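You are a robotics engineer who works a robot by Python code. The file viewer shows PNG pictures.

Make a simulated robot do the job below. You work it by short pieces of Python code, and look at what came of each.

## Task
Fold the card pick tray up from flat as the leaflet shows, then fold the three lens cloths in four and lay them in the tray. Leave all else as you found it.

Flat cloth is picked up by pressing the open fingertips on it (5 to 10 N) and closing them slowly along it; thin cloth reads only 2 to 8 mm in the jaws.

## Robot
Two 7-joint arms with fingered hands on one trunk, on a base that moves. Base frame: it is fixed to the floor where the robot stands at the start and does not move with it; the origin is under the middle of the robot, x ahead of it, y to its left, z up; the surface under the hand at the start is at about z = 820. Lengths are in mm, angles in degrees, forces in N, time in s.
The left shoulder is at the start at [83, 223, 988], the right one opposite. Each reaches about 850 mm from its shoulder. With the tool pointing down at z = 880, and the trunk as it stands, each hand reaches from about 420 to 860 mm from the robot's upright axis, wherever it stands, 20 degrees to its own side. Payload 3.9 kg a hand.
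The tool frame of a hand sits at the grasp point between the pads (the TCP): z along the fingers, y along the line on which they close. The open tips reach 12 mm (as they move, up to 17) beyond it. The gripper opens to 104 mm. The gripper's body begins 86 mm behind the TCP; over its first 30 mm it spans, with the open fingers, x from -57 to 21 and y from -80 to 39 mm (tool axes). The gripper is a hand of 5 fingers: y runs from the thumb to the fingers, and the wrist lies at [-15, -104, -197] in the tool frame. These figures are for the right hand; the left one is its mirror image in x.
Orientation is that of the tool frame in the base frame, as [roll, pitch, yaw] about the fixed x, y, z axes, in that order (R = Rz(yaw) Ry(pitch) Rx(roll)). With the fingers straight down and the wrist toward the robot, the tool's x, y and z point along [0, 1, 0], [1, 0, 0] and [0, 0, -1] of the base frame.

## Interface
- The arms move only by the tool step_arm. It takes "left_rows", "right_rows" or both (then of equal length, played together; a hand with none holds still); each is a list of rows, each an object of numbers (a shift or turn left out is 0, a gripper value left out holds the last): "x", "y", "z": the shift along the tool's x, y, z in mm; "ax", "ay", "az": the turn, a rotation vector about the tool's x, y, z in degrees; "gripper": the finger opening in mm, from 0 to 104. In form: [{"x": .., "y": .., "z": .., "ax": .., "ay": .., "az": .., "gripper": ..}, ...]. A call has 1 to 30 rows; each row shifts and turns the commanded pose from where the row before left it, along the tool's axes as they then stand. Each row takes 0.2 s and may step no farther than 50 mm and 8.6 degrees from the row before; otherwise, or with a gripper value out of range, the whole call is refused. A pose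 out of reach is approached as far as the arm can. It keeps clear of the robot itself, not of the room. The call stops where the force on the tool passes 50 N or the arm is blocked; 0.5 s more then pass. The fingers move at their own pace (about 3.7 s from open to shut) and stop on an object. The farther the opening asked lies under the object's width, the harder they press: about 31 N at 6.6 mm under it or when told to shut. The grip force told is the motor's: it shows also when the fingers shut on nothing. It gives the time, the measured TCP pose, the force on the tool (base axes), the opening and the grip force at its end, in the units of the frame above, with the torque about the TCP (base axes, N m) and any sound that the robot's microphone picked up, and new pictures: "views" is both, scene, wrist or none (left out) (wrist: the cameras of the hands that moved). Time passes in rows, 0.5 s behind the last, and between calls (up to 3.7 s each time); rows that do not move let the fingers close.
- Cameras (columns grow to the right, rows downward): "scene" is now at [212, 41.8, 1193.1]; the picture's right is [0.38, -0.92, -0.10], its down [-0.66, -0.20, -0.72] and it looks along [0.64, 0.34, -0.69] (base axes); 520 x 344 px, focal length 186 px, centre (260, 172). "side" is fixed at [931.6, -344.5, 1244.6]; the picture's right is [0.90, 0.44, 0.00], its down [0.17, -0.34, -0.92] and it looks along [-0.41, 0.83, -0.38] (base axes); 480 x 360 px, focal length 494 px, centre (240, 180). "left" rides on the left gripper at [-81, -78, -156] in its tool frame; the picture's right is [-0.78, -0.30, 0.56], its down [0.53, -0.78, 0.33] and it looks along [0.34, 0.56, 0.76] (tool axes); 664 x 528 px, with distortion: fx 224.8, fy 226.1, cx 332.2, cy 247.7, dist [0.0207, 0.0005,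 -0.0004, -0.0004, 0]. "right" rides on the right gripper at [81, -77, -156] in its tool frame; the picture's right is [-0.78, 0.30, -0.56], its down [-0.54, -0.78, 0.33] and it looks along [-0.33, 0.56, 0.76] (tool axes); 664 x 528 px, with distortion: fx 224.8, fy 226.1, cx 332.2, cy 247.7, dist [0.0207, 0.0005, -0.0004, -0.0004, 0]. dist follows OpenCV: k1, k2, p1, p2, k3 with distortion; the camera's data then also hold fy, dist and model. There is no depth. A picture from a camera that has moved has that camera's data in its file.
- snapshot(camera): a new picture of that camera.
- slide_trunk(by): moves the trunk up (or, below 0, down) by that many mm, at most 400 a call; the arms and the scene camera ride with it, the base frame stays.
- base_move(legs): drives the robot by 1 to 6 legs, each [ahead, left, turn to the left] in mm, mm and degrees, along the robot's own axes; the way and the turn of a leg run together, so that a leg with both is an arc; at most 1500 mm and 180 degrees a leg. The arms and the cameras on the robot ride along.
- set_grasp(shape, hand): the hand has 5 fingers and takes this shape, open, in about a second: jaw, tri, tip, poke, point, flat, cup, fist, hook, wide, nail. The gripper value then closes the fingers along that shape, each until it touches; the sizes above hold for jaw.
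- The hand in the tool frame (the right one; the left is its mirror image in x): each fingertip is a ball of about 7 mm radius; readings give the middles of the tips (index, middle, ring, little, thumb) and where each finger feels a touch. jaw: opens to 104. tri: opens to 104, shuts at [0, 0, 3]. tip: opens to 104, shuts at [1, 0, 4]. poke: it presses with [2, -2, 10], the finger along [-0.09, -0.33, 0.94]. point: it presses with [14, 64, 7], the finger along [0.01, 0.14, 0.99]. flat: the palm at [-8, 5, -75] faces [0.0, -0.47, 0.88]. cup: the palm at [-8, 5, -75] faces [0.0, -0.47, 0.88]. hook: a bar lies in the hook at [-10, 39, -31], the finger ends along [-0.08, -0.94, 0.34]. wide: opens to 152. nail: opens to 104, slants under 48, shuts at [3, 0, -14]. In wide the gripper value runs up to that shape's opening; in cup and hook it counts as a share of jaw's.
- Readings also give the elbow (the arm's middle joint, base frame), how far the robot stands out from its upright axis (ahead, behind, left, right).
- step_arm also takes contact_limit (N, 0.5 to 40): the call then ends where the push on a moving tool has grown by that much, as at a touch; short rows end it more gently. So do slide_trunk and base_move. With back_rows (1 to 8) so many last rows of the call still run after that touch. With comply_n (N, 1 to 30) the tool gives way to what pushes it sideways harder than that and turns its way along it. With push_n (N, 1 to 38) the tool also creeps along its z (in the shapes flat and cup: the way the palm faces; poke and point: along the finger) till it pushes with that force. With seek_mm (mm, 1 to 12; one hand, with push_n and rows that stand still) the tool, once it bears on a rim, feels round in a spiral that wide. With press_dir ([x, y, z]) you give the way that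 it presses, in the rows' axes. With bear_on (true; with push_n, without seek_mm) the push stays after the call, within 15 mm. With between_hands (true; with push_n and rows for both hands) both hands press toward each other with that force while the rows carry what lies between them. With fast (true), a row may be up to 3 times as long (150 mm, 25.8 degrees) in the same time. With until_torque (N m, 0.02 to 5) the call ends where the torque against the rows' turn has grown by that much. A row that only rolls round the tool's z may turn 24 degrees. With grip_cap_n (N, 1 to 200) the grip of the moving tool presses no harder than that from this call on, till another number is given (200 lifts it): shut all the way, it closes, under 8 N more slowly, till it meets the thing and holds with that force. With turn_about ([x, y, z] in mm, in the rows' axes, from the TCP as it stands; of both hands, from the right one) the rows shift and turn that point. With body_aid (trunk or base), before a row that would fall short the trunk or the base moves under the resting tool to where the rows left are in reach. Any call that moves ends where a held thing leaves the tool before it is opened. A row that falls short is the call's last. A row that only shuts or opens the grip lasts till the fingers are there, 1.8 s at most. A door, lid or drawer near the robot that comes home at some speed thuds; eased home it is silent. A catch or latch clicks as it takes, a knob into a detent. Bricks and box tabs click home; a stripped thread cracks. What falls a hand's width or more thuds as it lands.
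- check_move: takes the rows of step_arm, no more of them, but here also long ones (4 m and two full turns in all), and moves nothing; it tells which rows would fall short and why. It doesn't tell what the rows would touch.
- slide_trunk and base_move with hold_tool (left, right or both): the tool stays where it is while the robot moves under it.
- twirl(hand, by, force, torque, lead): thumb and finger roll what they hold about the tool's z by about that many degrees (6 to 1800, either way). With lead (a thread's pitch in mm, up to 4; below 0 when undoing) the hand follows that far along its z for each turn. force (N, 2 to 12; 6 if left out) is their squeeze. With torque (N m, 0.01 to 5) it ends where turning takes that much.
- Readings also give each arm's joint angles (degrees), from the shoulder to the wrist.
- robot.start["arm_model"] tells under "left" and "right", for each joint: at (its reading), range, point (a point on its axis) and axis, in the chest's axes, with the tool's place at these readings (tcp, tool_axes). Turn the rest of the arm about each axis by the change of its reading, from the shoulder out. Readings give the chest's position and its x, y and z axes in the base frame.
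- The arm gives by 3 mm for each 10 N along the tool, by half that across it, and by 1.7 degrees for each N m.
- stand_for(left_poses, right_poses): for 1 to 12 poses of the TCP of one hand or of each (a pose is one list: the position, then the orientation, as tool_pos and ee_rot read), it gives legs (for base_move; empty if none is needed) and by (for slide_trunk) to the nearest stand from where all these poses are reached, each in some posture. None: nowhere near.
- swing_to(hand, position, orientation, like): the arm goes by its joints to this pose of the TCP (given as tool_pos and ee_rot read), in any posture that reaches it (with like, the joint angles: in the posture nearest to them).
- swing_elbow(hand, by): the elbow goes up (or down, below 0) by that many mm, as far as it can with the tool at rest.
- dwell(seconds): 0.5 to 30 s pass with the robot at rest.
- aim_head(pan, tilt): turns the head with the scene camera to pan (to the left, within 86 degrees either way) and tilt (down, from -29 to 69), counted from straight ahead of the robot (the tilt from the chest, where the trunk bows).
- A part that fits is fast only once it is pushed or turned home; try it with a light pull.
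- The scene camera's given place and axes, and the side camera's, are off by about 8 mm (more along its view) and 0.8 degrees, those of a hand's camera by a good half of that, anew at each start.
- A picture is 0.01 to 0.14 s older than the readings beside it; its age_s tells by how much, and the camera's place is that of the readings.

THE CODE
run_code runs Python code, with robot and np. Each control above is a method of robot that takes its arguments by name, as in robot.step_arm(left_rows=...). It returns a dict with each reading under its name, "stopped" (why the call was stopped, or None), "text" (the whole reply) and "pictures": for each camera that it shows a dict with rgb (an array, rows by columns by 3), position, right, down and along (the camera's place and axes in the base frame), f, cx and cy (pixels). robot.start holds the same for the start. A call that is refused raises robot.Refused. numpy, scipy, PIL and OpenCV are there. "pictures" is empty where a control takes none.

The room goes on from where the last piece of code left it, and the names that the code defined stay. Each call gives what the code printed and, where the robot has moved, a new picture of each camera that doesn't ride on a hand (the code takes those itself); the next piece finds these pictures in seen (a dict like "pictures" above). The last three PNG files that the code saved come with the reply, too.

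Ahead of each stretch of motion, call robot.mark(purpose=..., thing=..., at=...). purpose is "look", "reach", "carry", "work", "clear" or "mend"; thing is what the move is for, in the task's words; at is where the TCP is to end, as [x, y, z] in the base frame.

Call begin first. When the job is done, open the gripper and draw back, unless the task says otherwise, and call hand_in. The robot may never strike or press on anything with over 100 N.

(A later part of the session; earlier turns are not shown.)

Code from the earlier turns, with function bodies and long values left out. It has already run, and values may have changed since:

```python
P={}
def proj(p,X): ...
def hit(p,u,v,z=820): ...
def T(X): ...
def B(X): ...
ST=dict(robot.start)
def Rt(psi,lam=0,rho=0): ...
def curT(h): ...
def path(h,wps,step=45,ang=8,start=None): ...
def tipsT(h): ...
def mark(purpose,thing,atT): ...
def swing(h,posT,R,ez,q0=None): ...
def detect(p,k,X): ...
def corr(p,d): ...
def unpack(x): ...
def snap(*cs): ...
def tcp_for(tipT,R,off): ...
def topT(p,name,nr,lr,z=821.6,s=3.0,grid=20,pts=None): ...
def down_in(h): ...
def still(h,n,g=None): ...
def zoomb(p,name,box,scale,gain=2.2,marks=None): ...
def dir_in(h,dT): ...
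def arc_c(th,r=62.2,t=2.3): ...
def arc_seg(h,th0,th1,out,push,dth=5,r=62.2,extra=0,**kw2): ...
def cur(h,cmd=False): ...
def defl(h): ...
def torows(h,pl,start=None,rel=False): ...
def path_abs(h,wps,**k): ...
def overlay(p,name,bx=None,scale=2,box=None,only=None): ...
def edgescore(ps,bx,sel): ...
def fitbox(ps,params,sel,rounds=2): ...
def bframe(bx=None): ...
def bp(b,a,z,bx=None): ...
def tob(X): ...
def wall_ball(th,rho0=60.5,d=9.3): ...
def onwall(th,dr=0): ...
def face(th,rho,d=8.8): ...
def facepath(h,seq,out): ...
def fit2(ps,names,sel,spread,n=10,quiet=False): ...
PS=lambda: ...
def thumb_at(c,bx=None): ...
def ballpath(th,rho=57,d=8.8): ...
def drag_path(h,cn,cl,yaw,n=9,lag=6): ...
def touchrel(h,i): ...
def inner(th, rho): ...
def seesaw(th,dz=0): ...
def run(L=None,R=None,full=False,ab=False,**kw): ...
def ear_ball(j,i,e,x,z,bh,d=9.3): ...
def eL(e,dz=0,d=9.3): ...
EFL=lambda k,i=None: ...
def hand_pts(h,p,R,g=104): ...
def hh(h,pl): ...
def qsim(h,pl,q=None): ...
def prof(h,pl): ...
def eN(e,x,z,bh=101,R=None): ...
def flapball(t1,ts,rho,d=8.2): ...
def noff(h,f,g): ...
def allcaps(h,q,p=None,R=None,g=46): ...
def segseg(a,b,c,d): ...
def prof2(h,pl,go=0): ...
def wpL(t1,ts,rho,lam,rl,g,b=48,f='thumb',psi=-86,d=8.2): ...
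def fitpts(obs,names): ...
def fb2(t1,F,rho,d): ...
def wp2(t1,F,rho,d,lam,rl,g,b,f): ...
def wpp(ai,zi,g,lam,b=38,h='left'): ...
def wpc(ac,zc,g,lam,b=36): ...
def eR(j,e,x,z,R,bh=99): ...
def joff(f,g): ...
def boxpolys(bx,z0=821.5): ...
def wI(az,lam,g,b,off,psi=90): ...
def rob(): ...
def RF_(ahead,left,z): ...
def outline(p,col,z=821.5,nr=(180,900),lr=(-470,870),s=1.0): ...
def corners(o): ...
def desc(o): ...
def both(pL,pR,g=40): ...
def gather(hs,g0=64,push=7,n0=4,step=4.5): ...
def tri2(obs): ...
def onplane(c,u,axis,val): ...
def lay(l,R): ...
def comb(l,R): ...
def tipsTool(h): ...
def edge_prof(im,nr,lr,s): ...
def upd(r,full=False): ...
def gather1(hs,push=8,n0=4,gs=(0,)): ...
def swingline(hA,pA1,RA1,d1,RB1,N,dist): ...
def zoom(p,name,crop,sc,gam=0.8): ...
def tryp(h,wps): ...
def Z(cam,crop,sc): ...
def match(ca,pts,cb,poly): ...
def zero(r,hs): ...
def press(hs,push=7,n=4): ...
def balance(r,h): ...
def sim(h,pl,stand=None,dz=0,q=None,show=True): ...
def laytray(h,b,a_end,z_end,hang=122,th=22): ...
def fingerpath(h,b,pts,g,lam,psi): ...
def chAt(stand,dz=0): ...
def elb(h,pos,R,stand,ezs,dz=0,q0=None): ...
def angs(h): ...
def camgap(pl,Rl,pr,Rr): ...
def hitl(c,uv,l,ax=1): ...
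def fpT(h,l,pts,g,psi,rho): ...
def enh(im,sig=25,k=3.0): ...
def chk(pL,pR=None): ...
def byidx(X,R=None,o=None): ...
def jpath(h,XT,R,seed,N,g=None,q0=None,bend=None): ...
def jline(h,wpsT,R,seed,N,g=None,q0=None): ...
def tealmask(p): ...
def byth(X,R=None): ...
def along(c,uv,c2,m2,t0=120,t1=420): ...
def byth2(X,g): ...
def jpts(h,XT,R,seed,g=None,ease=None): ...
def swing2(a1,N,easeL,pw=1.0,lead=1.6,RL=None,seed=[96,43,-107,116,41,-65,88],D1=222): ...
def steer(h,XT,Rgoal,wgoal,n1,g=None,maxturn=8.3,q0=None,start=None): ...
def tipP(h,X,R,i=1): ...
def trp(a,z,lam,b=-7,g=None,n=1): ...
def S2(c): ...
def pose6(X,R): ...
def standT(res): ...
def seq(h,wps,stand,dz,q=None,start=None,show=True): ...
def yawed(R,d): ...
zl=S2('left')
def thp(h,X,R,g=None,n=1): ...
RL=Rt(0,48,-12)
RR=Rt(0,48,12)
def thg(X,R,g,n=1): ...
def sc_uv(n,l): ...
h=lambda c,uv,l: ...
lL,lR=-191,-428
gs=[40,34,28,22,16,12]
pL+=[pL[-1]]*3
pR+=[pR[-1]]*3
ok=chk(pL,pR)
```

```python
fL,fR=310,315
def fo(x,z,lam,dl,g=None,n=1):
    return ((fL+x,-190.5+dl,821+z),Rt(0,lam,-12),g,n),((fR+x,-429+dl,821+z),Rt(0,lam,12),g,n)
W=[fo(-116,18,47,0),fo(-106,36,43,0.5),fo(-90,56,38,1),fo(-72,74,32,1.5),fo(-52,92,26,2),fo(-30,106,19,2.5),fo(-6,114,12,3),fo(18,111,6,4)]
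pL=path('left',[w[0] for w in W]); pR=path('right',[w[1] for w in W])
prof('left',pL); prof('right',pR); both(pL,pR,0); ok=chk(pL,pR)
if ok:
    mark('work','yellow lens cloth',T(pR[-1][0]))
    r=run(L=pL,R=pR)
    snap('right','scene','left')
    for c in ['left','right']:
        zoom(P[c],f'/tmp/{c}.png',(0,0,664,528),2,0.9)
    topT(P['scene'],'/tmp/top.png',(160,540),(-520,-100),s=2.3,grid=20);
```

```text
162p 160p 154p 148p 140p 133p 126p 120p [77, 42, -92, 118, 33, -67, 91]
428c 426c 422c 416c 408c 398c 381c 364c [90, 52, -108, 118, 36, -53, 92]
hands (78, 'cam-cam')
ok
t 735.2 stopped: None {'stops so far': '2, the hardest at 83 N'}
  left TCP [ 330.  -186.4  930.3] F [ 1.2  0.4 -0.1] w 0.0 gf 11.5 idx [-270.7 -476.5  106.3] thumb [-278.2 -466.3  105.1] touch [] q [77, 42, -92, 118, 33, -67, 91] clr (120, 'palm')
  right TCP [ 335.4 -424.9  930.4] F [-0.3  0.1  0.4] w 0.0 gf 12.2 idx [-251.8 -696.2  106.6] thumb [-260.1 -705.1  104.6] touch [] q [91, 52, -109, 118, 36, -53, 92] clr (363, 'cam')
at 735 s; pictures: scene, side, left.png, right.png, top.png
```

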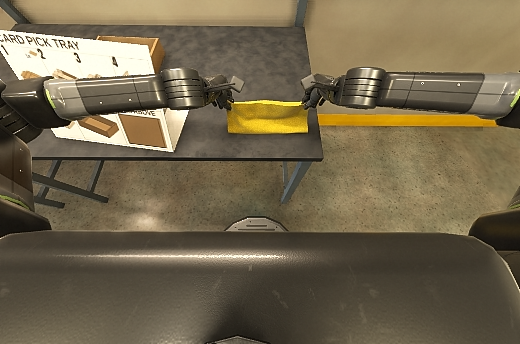

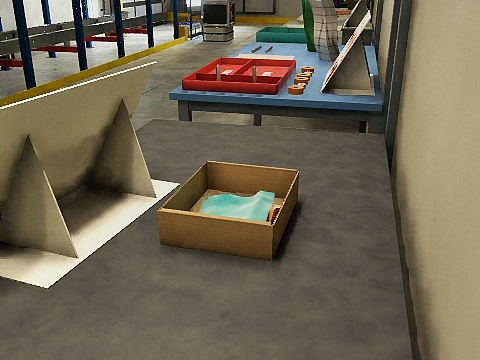

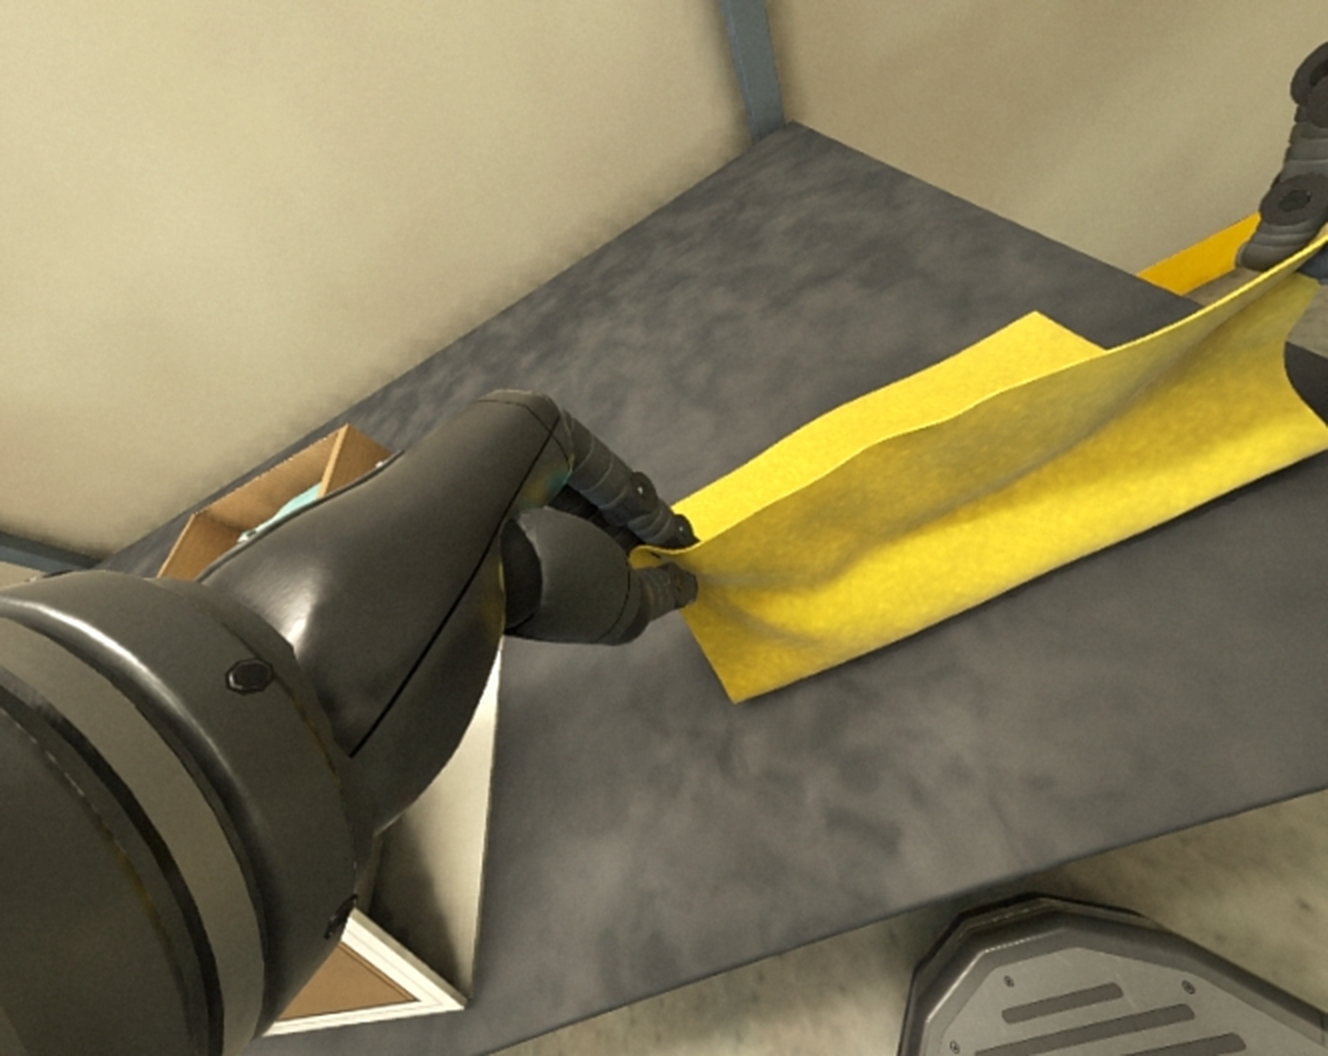

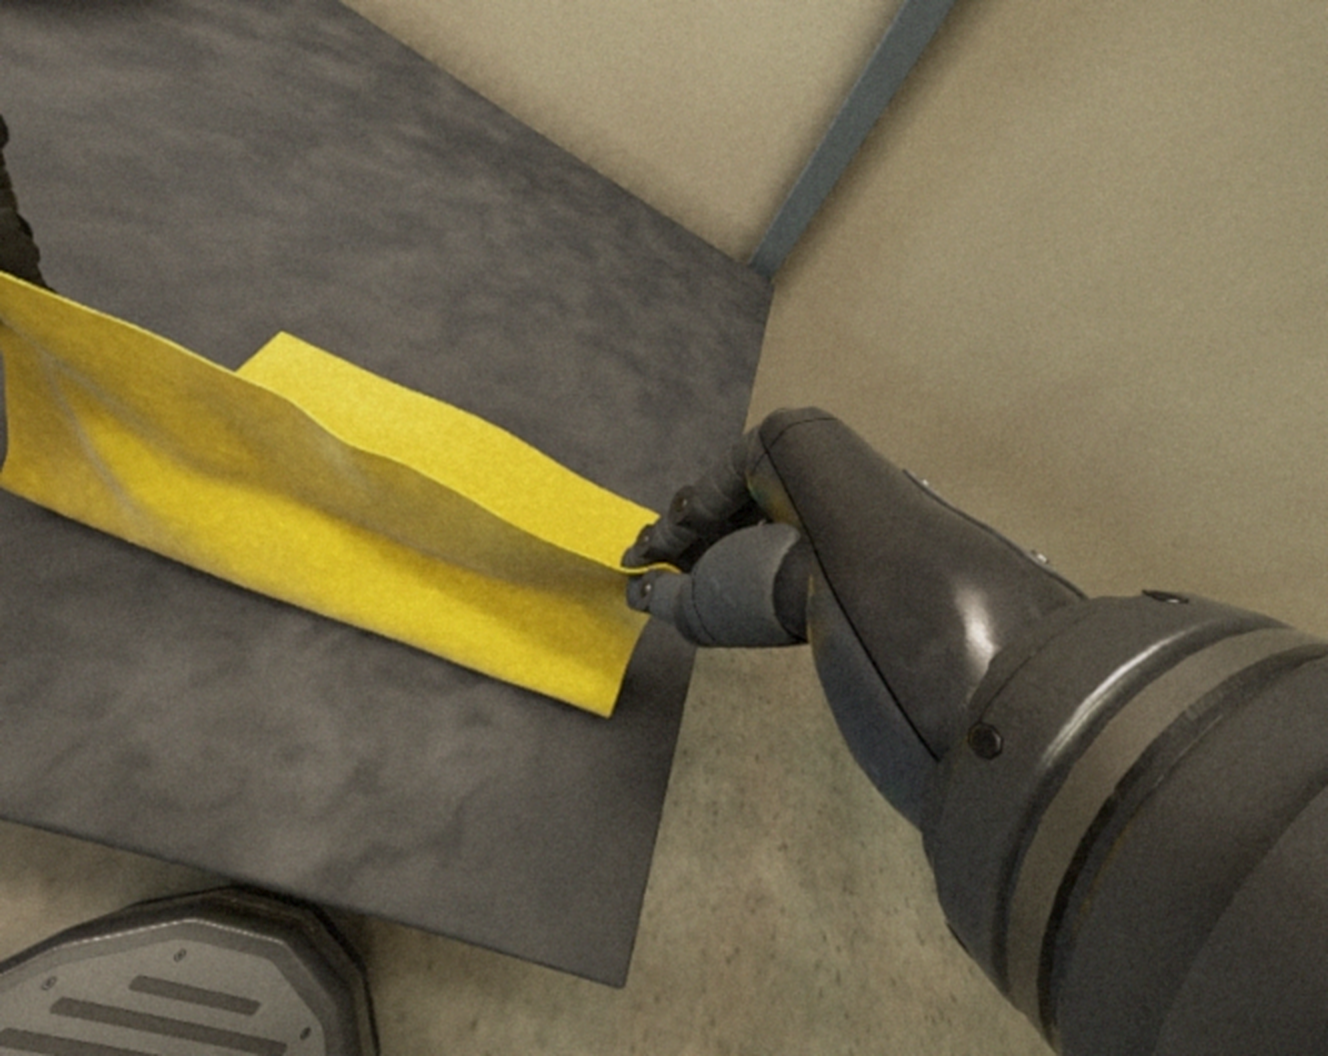

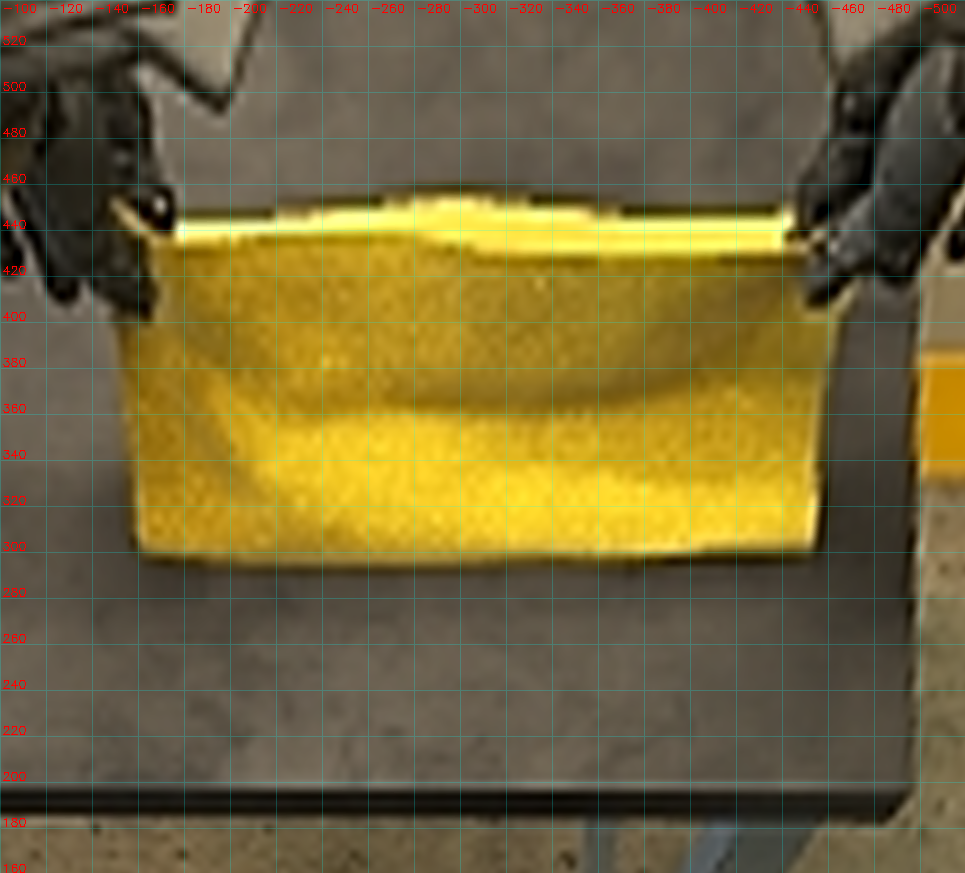

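```python
H=lambda c,u,v,z=821.6: T(hit(P[c],u/2-.5,v/2-.5,z))
print('far R',H('left',1036,311),'far L',H('right',282,332))
print('far edge',[H('left',*q) for q in [(680,502),(830,412),(950,357)]],[H('right',*q) for q in [(400,387),(490,425),(650,511)]])
print('fold',[H('left',*q,830) for q in [(735,704),(1000,595),(1320,452)]],[H('right',*q,830) for q in [(610,717),(300,610),(5,490)]])
print('top edge at R hand',[h('left',(1275,270),l) for l in (-410,-418)],[h('left',(1327,237),l) for l in (-420,-428)])
print('top edge at L hand',[h('right',(45,289),l) for l in (-195,-200,-205)],[h('right',(0,271),l) for l in (-185,-190,-195)])
print(tipsT('left')[[0,1,4]],tipsT('right')[[0,1,4]])
print('L corner',tri2([zl(633,562),sc_uv(453,-148)]))
zoom(P['scene'],'/tmp/s.png',(195,65,345,160),8,1.0)
```

```text
far R [ 450.2 -448.4  821.6] far L [ 444.1 -167.8  821.6]
far edge [array([ 446.5, -181. ,  821.6]), array([ 456. , -307.8,  821.6]), array([ 449.6, -391.3,  821.6])] [array([ 447.1, -242.8,  821.6]), array([ 452.9, -304.8,  821.6]), array([ 448.5, -437.3,  821.6])]
fold [array([ 299.5, -170.9,  830. ]), array([ 298.2, -312.7,  830. ]), array([ 302.8, -449.8,  830. ])] [array([ 302. , -453.9,  830. ]), array([ 294.9, -291.7,  830. ]), array([ 297.9, -170.1,  830. ])]
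top edge at R hand [array([ 332.9, -410. ,  928.6]), array([ 337.1, -418. ,  921.6])] [array([ 332.1, -420. ,  933.8]), array([ 336.1, -428. ,  927.4])]
top edge at L hand [array([ 339.2, -195. ,  924. ]), array([ 336.6, -200. ,  928.5]), array([ 334., -205.,  933.])] [array([ 337.5, -185. ,  925.2]), array([ 335.1, -190. ,  929.4]), array([ 332.6, -195. ,  933.7])]
[[ 332.1 -195.6  927.8]
 [ 332.9 -176.4  923.3]
 [ 325.2 -185.   926.6]] [[ 339.5 -416.   928.1]
 [ 340.7 -436.   924.4]
 [ 330.8 -424.4  926.1]]
L corner (array([ 338. , -173.4,  939.8]), [2.0, 2.0])
at 735 s; pictures: s.png
```

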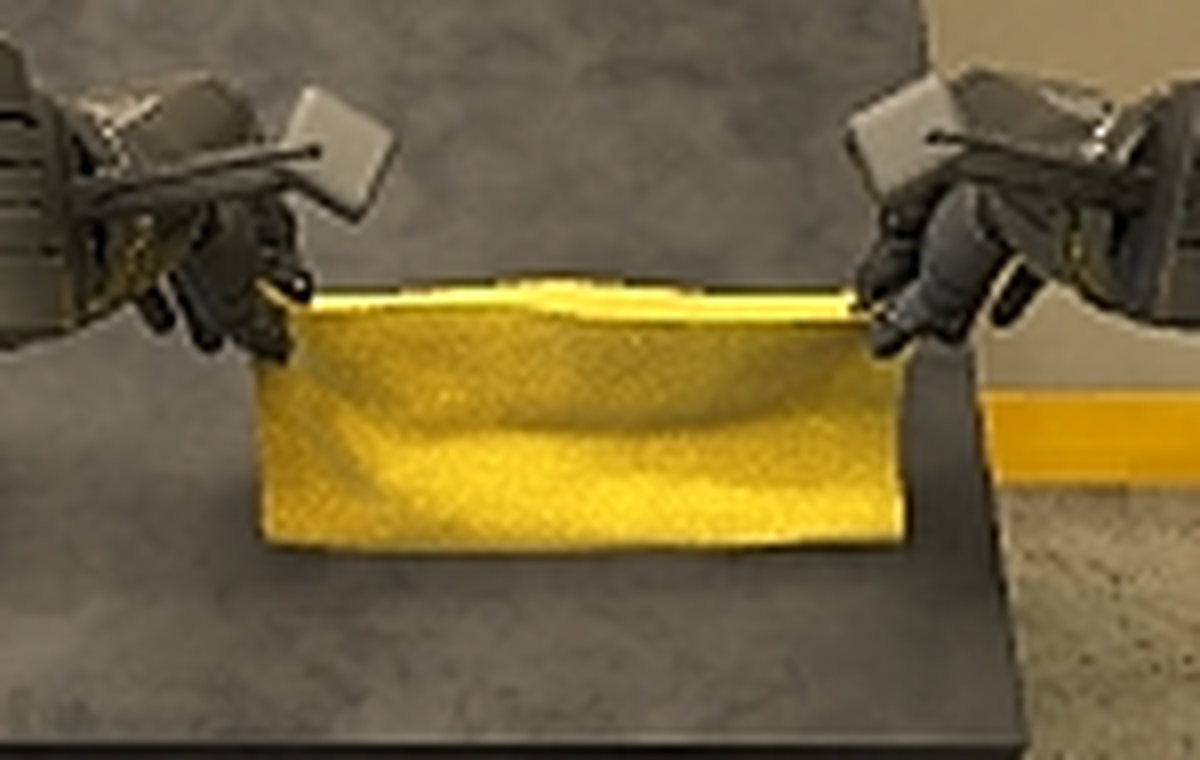

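```python
fL,fR=310,317
W=[fo(42,98,0,4.5),fo(65,79,-5,5),fo(86,58,-9,5.5),fo(103,39,-12,5.5),fo(113,26,-14,5.5),fo(118,20,-14,5.5)]
pL=path('left',[w[0] for w in W]); pR=path('right',[w[1] for w in W])
prof('left',pL); prof('right',pR); both(pL,pR,0); ok=chk(pL,pR)
if ok:
    mark('work','yellow lens cloth',T(pR[-1][0]))
    r=run(L=pL,R=pR)
    snap('right','scene','left')
    for c in ['left','right']:
        zoom(P[c],f'/tmp/{c}.png',(0,0,664,528),2,0.9)
    topT(P['scene'],'/tmp/top.png',(160,540),(-520,-100),s=2.3,grid=20);
    print(tipsT('left')[[0,1,4]],tipsT('right')[[0,1,4]])
```

```text
107w 91f 66f 50f 42f 40f [76, 25, -93, 72, 66, -54, 59]
350c 341c 336c 335c 336c 337c [86, 31, -111, 72, 82, -42, 53]
hands (78, 'cam-cam')
ok
t 738.4 stopped: None {'stops so far': '2, the hardest at 83 N'}
  left TCP [ 426.8 -185.2  841.4] F [1.4 0.5 0.7] w 0.0 gf 12.0 idx [-175.  -470.2   16.7] thumb [-182.5 -460.1   18.1] touch [] q [75, 26, -92, 73, 65, -55, 60] clr (41, 'fore')
  right TCP [ 433.4 -423.6  841.7] F [-0.2  0.3  0.3] w 0.0 gf 12.2 idx [-155.  -689.8   16.6] thumb [-163.4 -698.7   17.7] touch [] q [85, 31, -110, 72, 80, -43, 54] clr (337, 'cam')
[[ 428.  -194.3  838.2]
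 [ 429.  -175.7  833.7]
 [ 421.1 -183.8  839.6]] [[ 436.5 -414.6  838.1]
 [ 436.4 -434.7  834.4]
 [ 427.7 -423.1  839.2]]
at 738 s; pictures: scene, side, left.png, right.png, top.png
```

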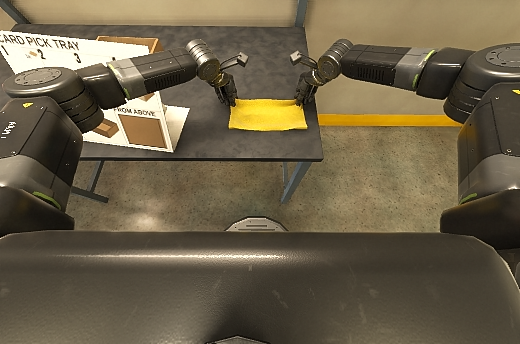

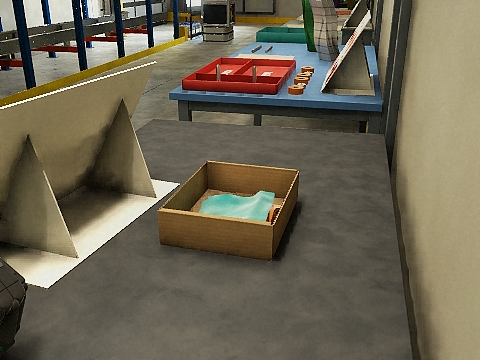

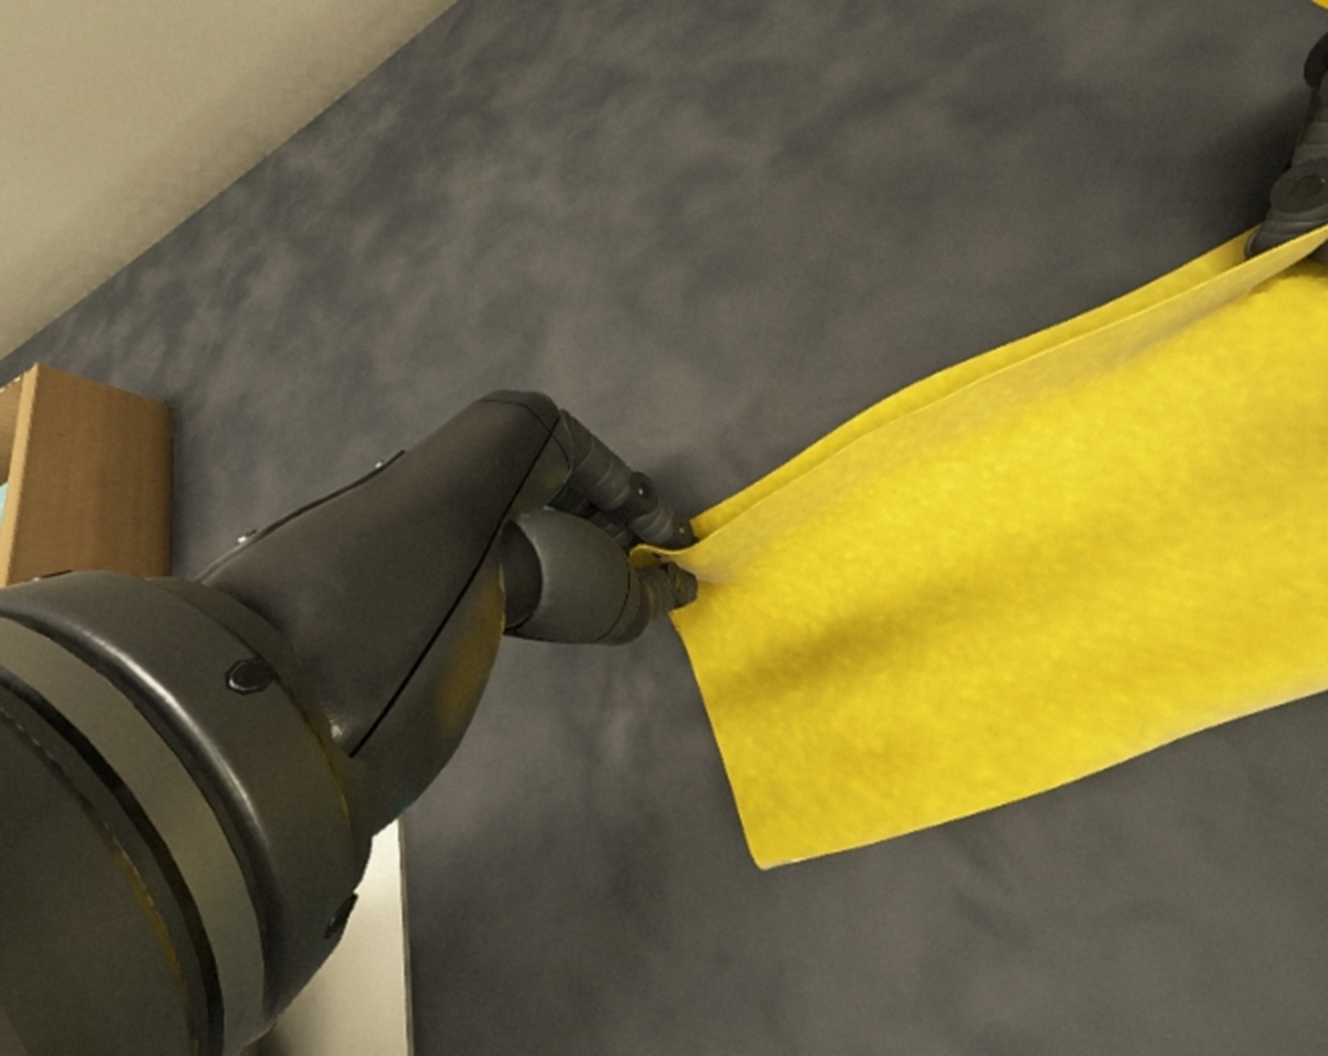

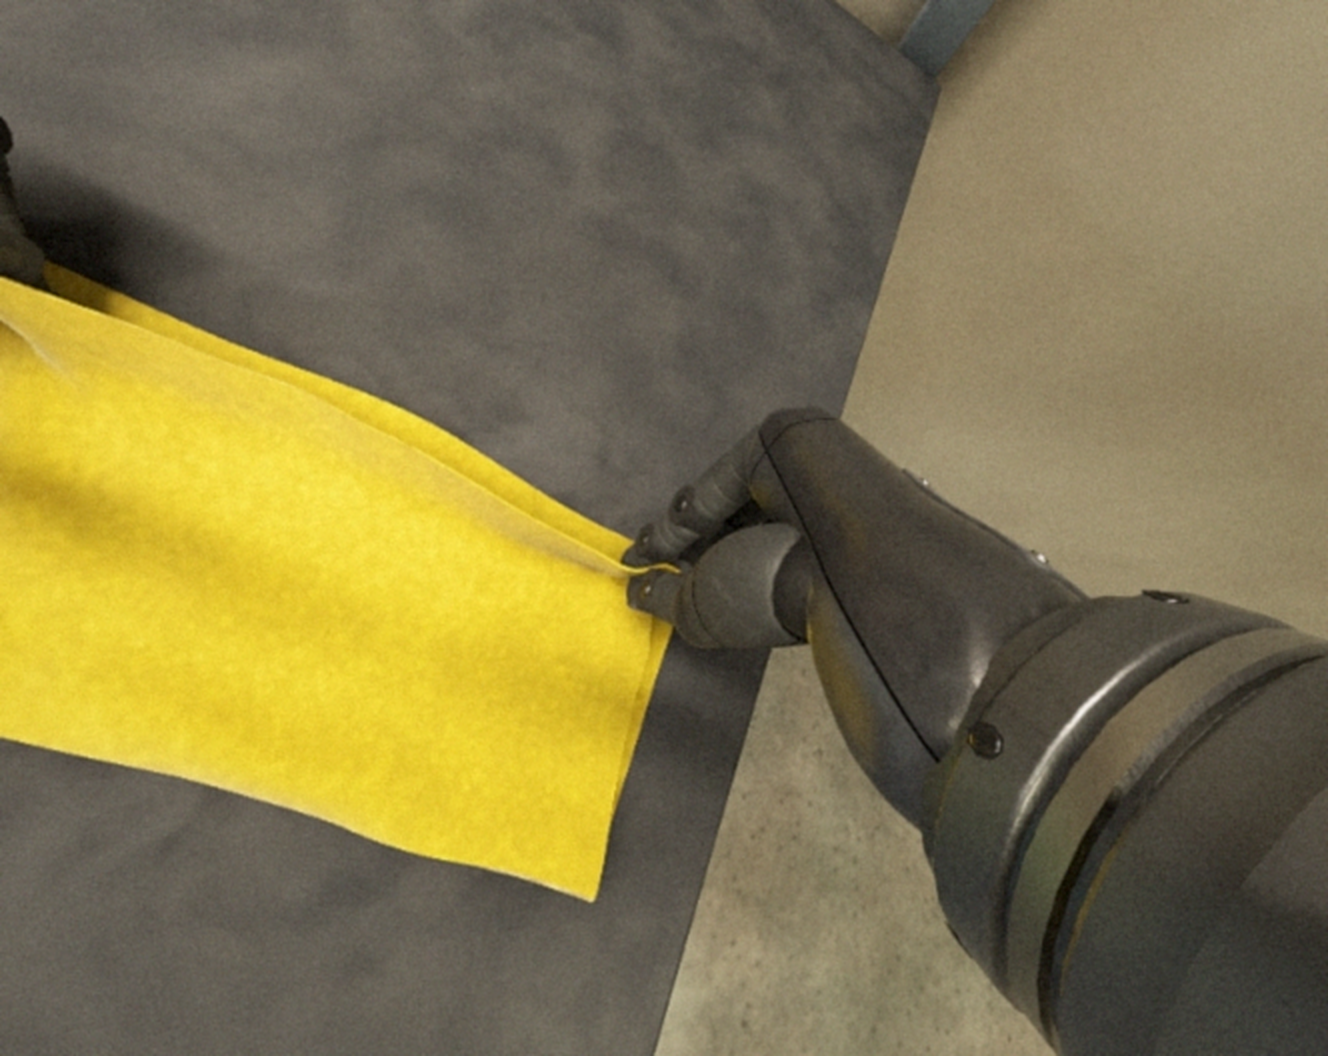

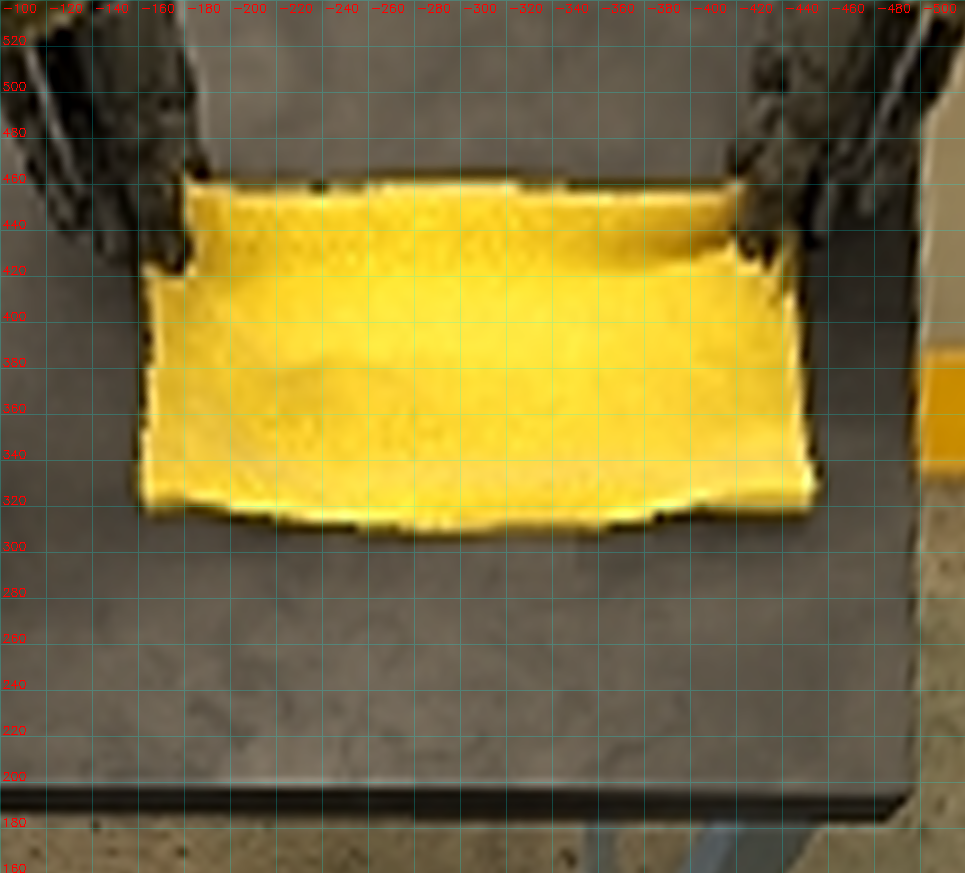

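```python
print('far edge',[H('left',*q) for q in [(695,518),(880,402),(1100,303),(1245,233)]],[H('right',*q) for q in [(50,261),(250,347),(430,421),(625,539)]])
print('fold',[H('left',*q,828) for q in [(765,869),(1000,805),(1320,690)]],[H('right',*q,828) for q in [(593,902),(400,850),(200,781),(5,739)]])
print('R side lower',[H('right',*q) for q in [(670,630),(645,705),(620,790)]])
```

```text
far edge [array([ 448.1, -200.9,  821.6]), array([ 456.4, -294.5,  821.6]), array([ 450.8, -379.1,  821.6]), array([ 449.4, -426.3,  821.6])] [array([ 446.2, -176.6,  821.6]), array([ 450.1, -241.2,  821.6]), array([ 455.8, -311.1,  821.6]), array([ 446.9, -410.6,  821.6])]
fold [array([ 319.6, -171.6,  828. ]), array([ 315.5, -252.3,  828. ]), array([ 318.5, -342.8,  828. ])] [array([ 317.9, -454.9,  828. ]), array([ 315.1, -383.6,  828. ]), array([ 316.9, -319.1,  828. ]), array([ 313.8, -270.1,  828. ])]
R side lower [array([ 417.9, -447.2,  821.6]), array([ 384.9, -448.8,  821.6]), array([ 352.2, -451.7,  821.6])]
at 738 s; pictures: none, as the robot has not moved
```

```python
W=[fo(118,20.5,-14,5.5,12),fo(118,21.5,-14,5.5,19),fo(119,23,-14,5.5,26),fo(120,26,-14,5.5,33),fo(121,32,-13,5.5,40),fo(120,48,-11,5.5,46),fo(116,70,-8,5.5,48)]
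pL=path('left',[w[0] for w in W]); pR=path('right',[w[1] for w in W])
prof('left',pL); ok=chk(pL,pR)
if ok:
    mark('clear','yellow lens cloth',T(pR[-1][0]))
    r=run(L=pL,R=pR)
    snap('right','scene','left')
    for c in ['left','right']:
        topT(P[c],f'/tmp/top{c}.png',(260,520),(-500,-120),z=824,s=3,grid=20);
    topT(P['scene'],'/tmp/top.png',(260,520),(-500,-120),z=824,s=3,grid=20);
```

```text
40f 40f 40f 39f 40f 44f 53f [79, 30, -92, 83, 60, -56, 66]
ok
t 740.8 stopped: None {'stops so far': '2, the hardest at 83 N'}
  left TCP [ 425.2 -184.9  891.8] F [1.4 0.6 0.4] w 46.8 gf 0.0 idx [-147.4 -465.7   63.4] thumb [-210.9 -462.8   72.2] touch [] q [79, 30, -91, 83, 60, -57, 66] clr (53, 'fore')
  right TCP [ 432.9 -424.4  891.4] F [-0.3  0.3  0.3] w 46.8 gf 0.1 idx [-128.5 -691.8   62.8] thumb [-190.  -701.4   71. ] touch [] q [92, 36, -112, 83, 73, -42, 62] clr (336, 'cam')
at 741 s; pictures: scene, side, topleft.png, topright.png, top.png
```

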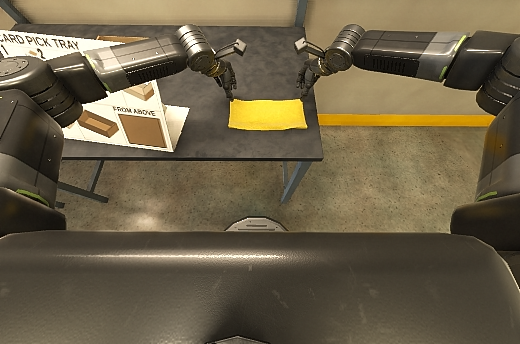

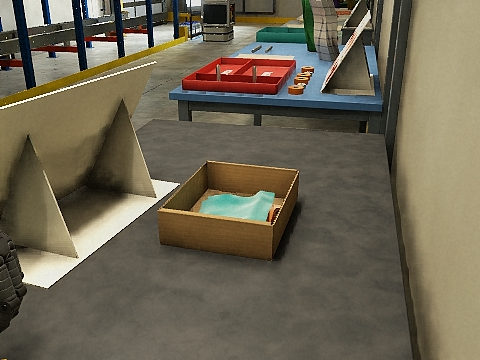

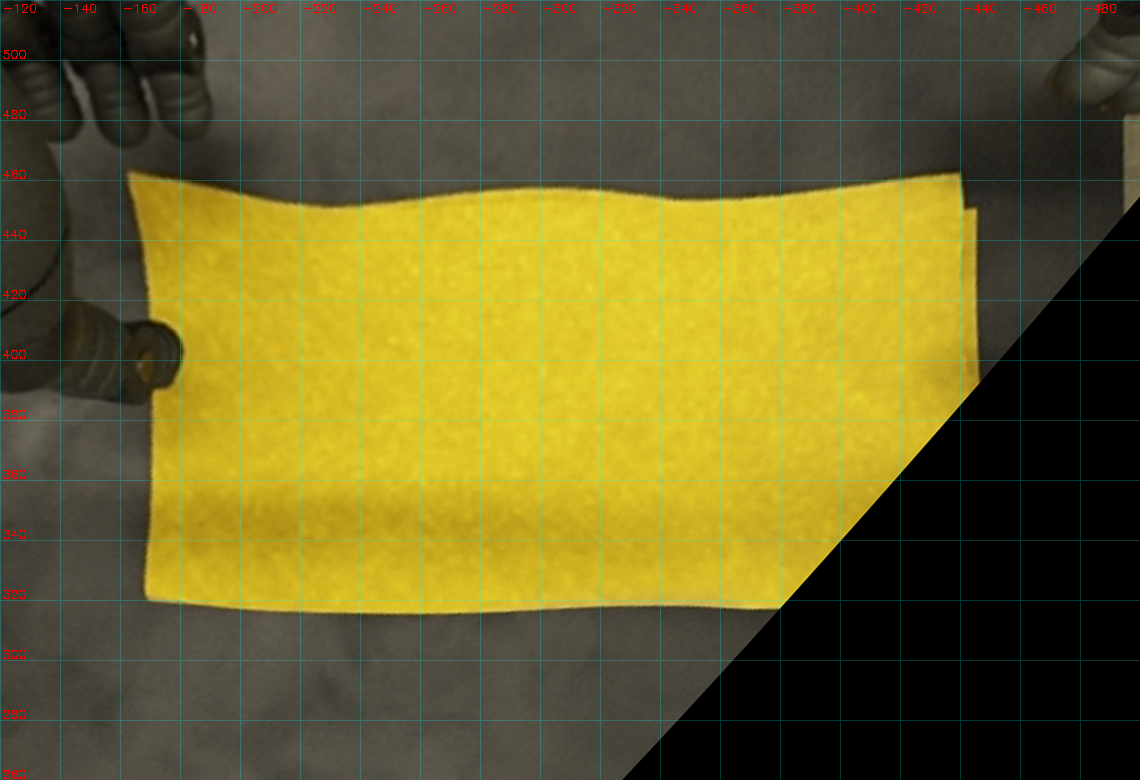

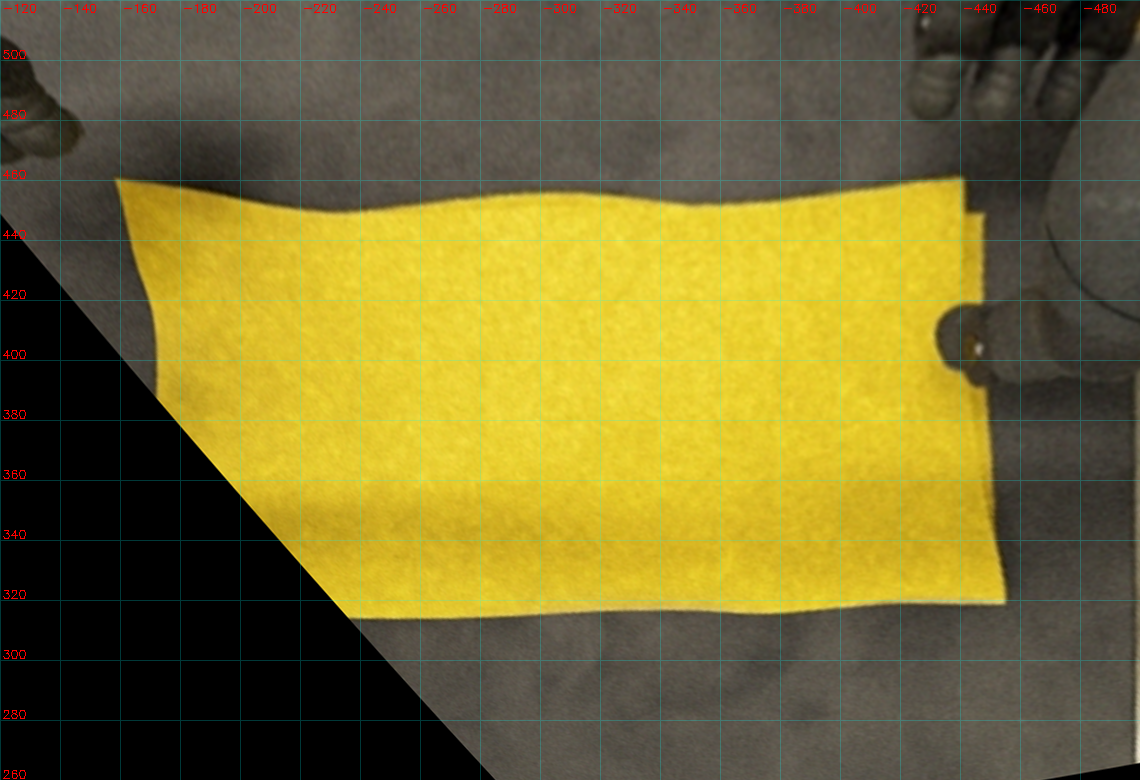

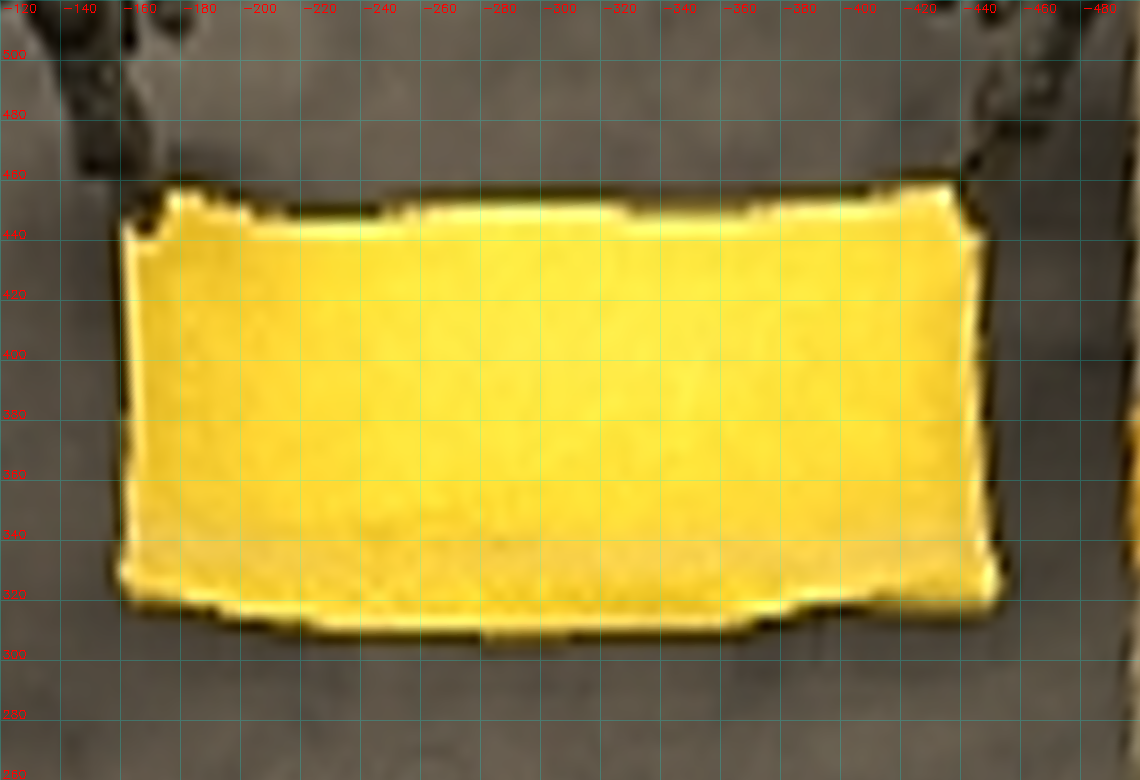

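```python
pL=path('left',[((410,-235,900),Rt(-32,-5,-8),48),((392,-290,885),Rt(-72,-2,-2),48),((386,-307,858),Rt(-90,-0.5,0),48),((386,-307,840),Rt(-90,-0.5,0),48,2)])
pL+=[pL[-1]]*2
pR=path('right',[((400,-480,935),Rt(10,2,14),40,3),((350,-535,990),Rt(25,12,15),30,4)])
prof('left',pL); prof('right',pR); both(pL,pR,48); ok=chk(pL,pR)
if ok:
    mark('reach','yellow lens cloth',(386,-307,840))
    r=run(L=pL,R=pR); zero(r,['left']); print(tipsT('left'))
    snap('right','scene','left')
    topT(P['left'],'/tmp/topleft.png',(260,520),(-500,-120),z=824,s=3,grid=20);
    zoom(P['right'],'/tmp/right.png',(0,0,664,528),2,0.9)
```

```text
55f 56f 58f 61f 63f 63f 64f 65f 67f 69f 73f 73f 76f 81f 80f 80f 80f 80f [71, 10, -83, 54, 102, -57, -57]
363c 391c 420c 446c 473c 501c 515p [99, 71, -109, 104, 102, -28, 3]
hands (102, 'cam-cam')
ok
t 745.2 stopped: None {'stops so far': '2, the hardest at 83 N'}
  left TCP [ 386.5 -307.7  839.6] F [1.4 0.4 0.5] w 46.8 gf 0.0 idx [-214.4 -617.1   13.9] thumb [-212.1 -553.    15.9] touch [] q [70, 10, -83, 54, 102, -57, -57] clr (82, 'fore')
  right TCP [ 351.1 -534.6  989.6] F [0.  0.  0.5] w 30.7 gf 0.1 idx [-219.2 -798.2  170.1] thumb [-253.8 -824.5  160.3] touch [] q [98, 71, -108, 104, 102, -28, 3] clr (516, 'palm')
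[[ 381.  -338.9  835.4]
 [ 398.9 -338.5  835.1]
 [ 414.5 -338.6  839.6]
 [ 429.  -340.8  851.7]
 [ 386.7 -275.   837.4]]
at 745 s; pictures: scene, side, topleft.png, right.png
```

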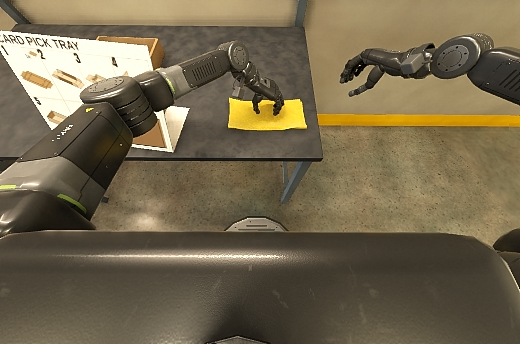

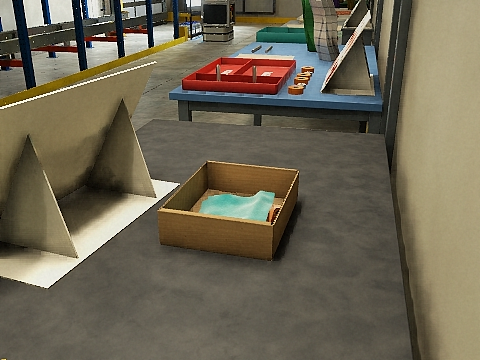

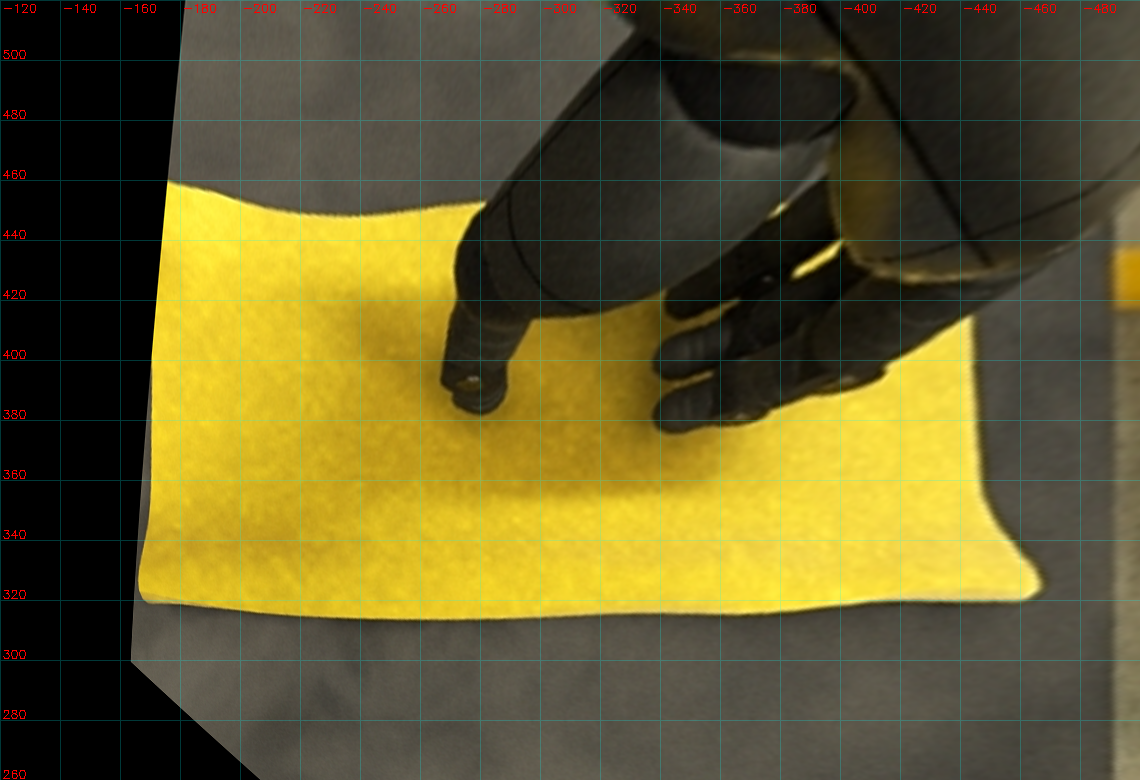

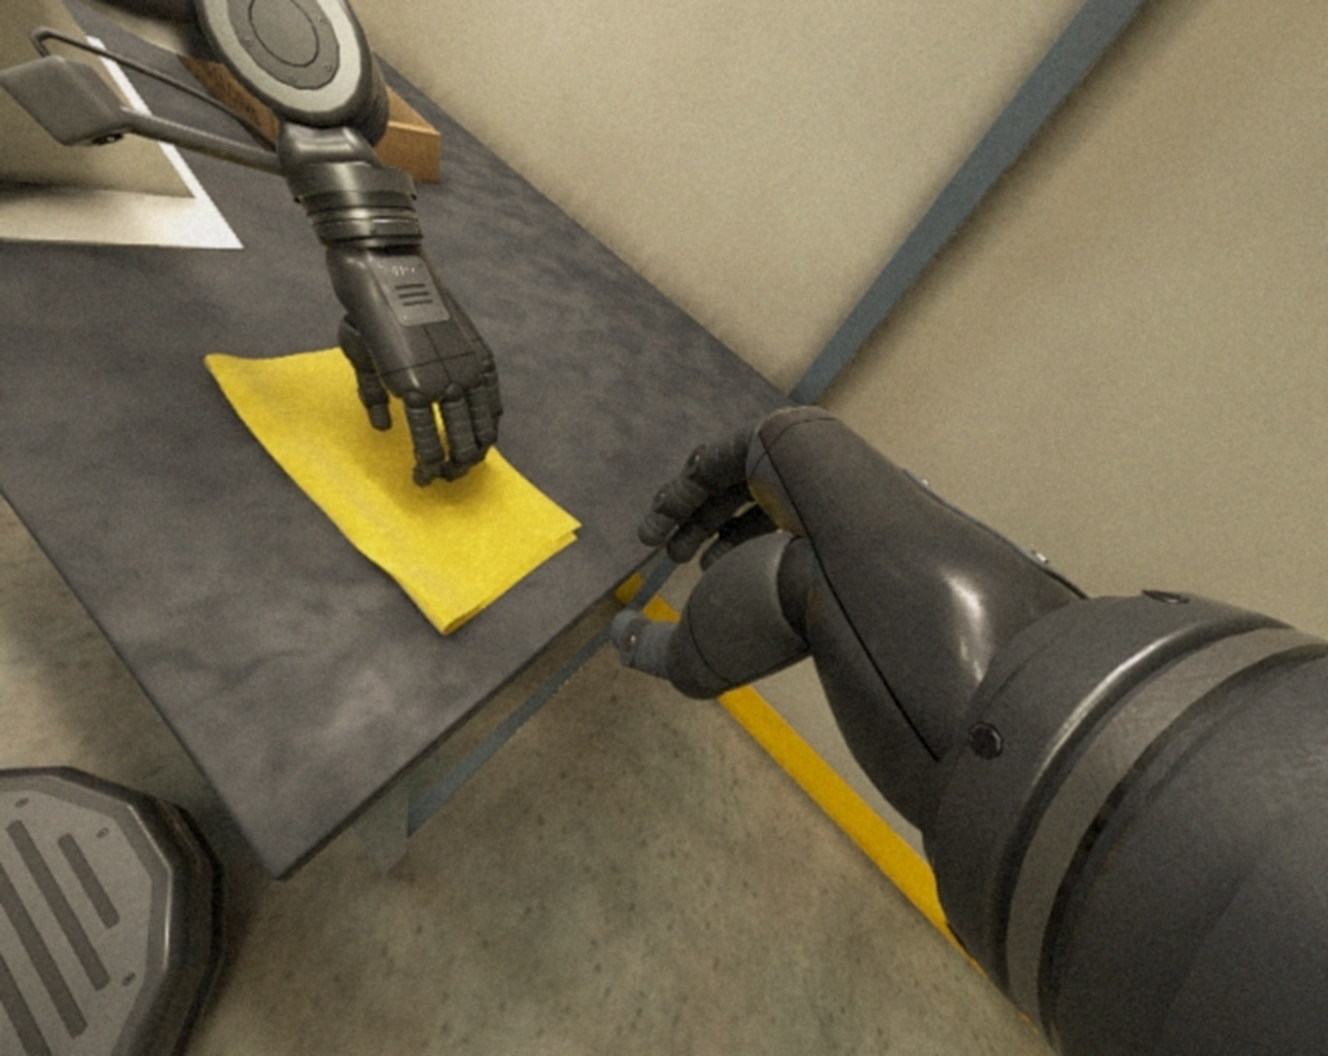

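```python
mark('reach','yellow lens cloth',(386,-307,832))
r=robot.step_arm(left_rows=[{'ax':-0.4},{'x':0},{'x':0},{'x':0},{'x':0}],push_n=8,grip_cap_n=16); upd(r)
print(r['stopped'],curT('left'),ST['left_width'],ST['left_finger_force']); yb=balance(r,'left'); print(tipsT('left'))
```

```text
None [ 386.9 -307.7  833. ] 48.1 0.1
left F tool [-1.3 -0.8 -8.9] centre of load x,y -0.1 17.9
[[ 380.4 -338.2  828.4]
 [ 397.8 -338.   830.1]
 [ 414.9 -338.6  833.5]
 [ 429.4 -340.6  845.6]
 [ 387.1 -275.1  830.2]]
at 747 s; pictures: scene, side
```

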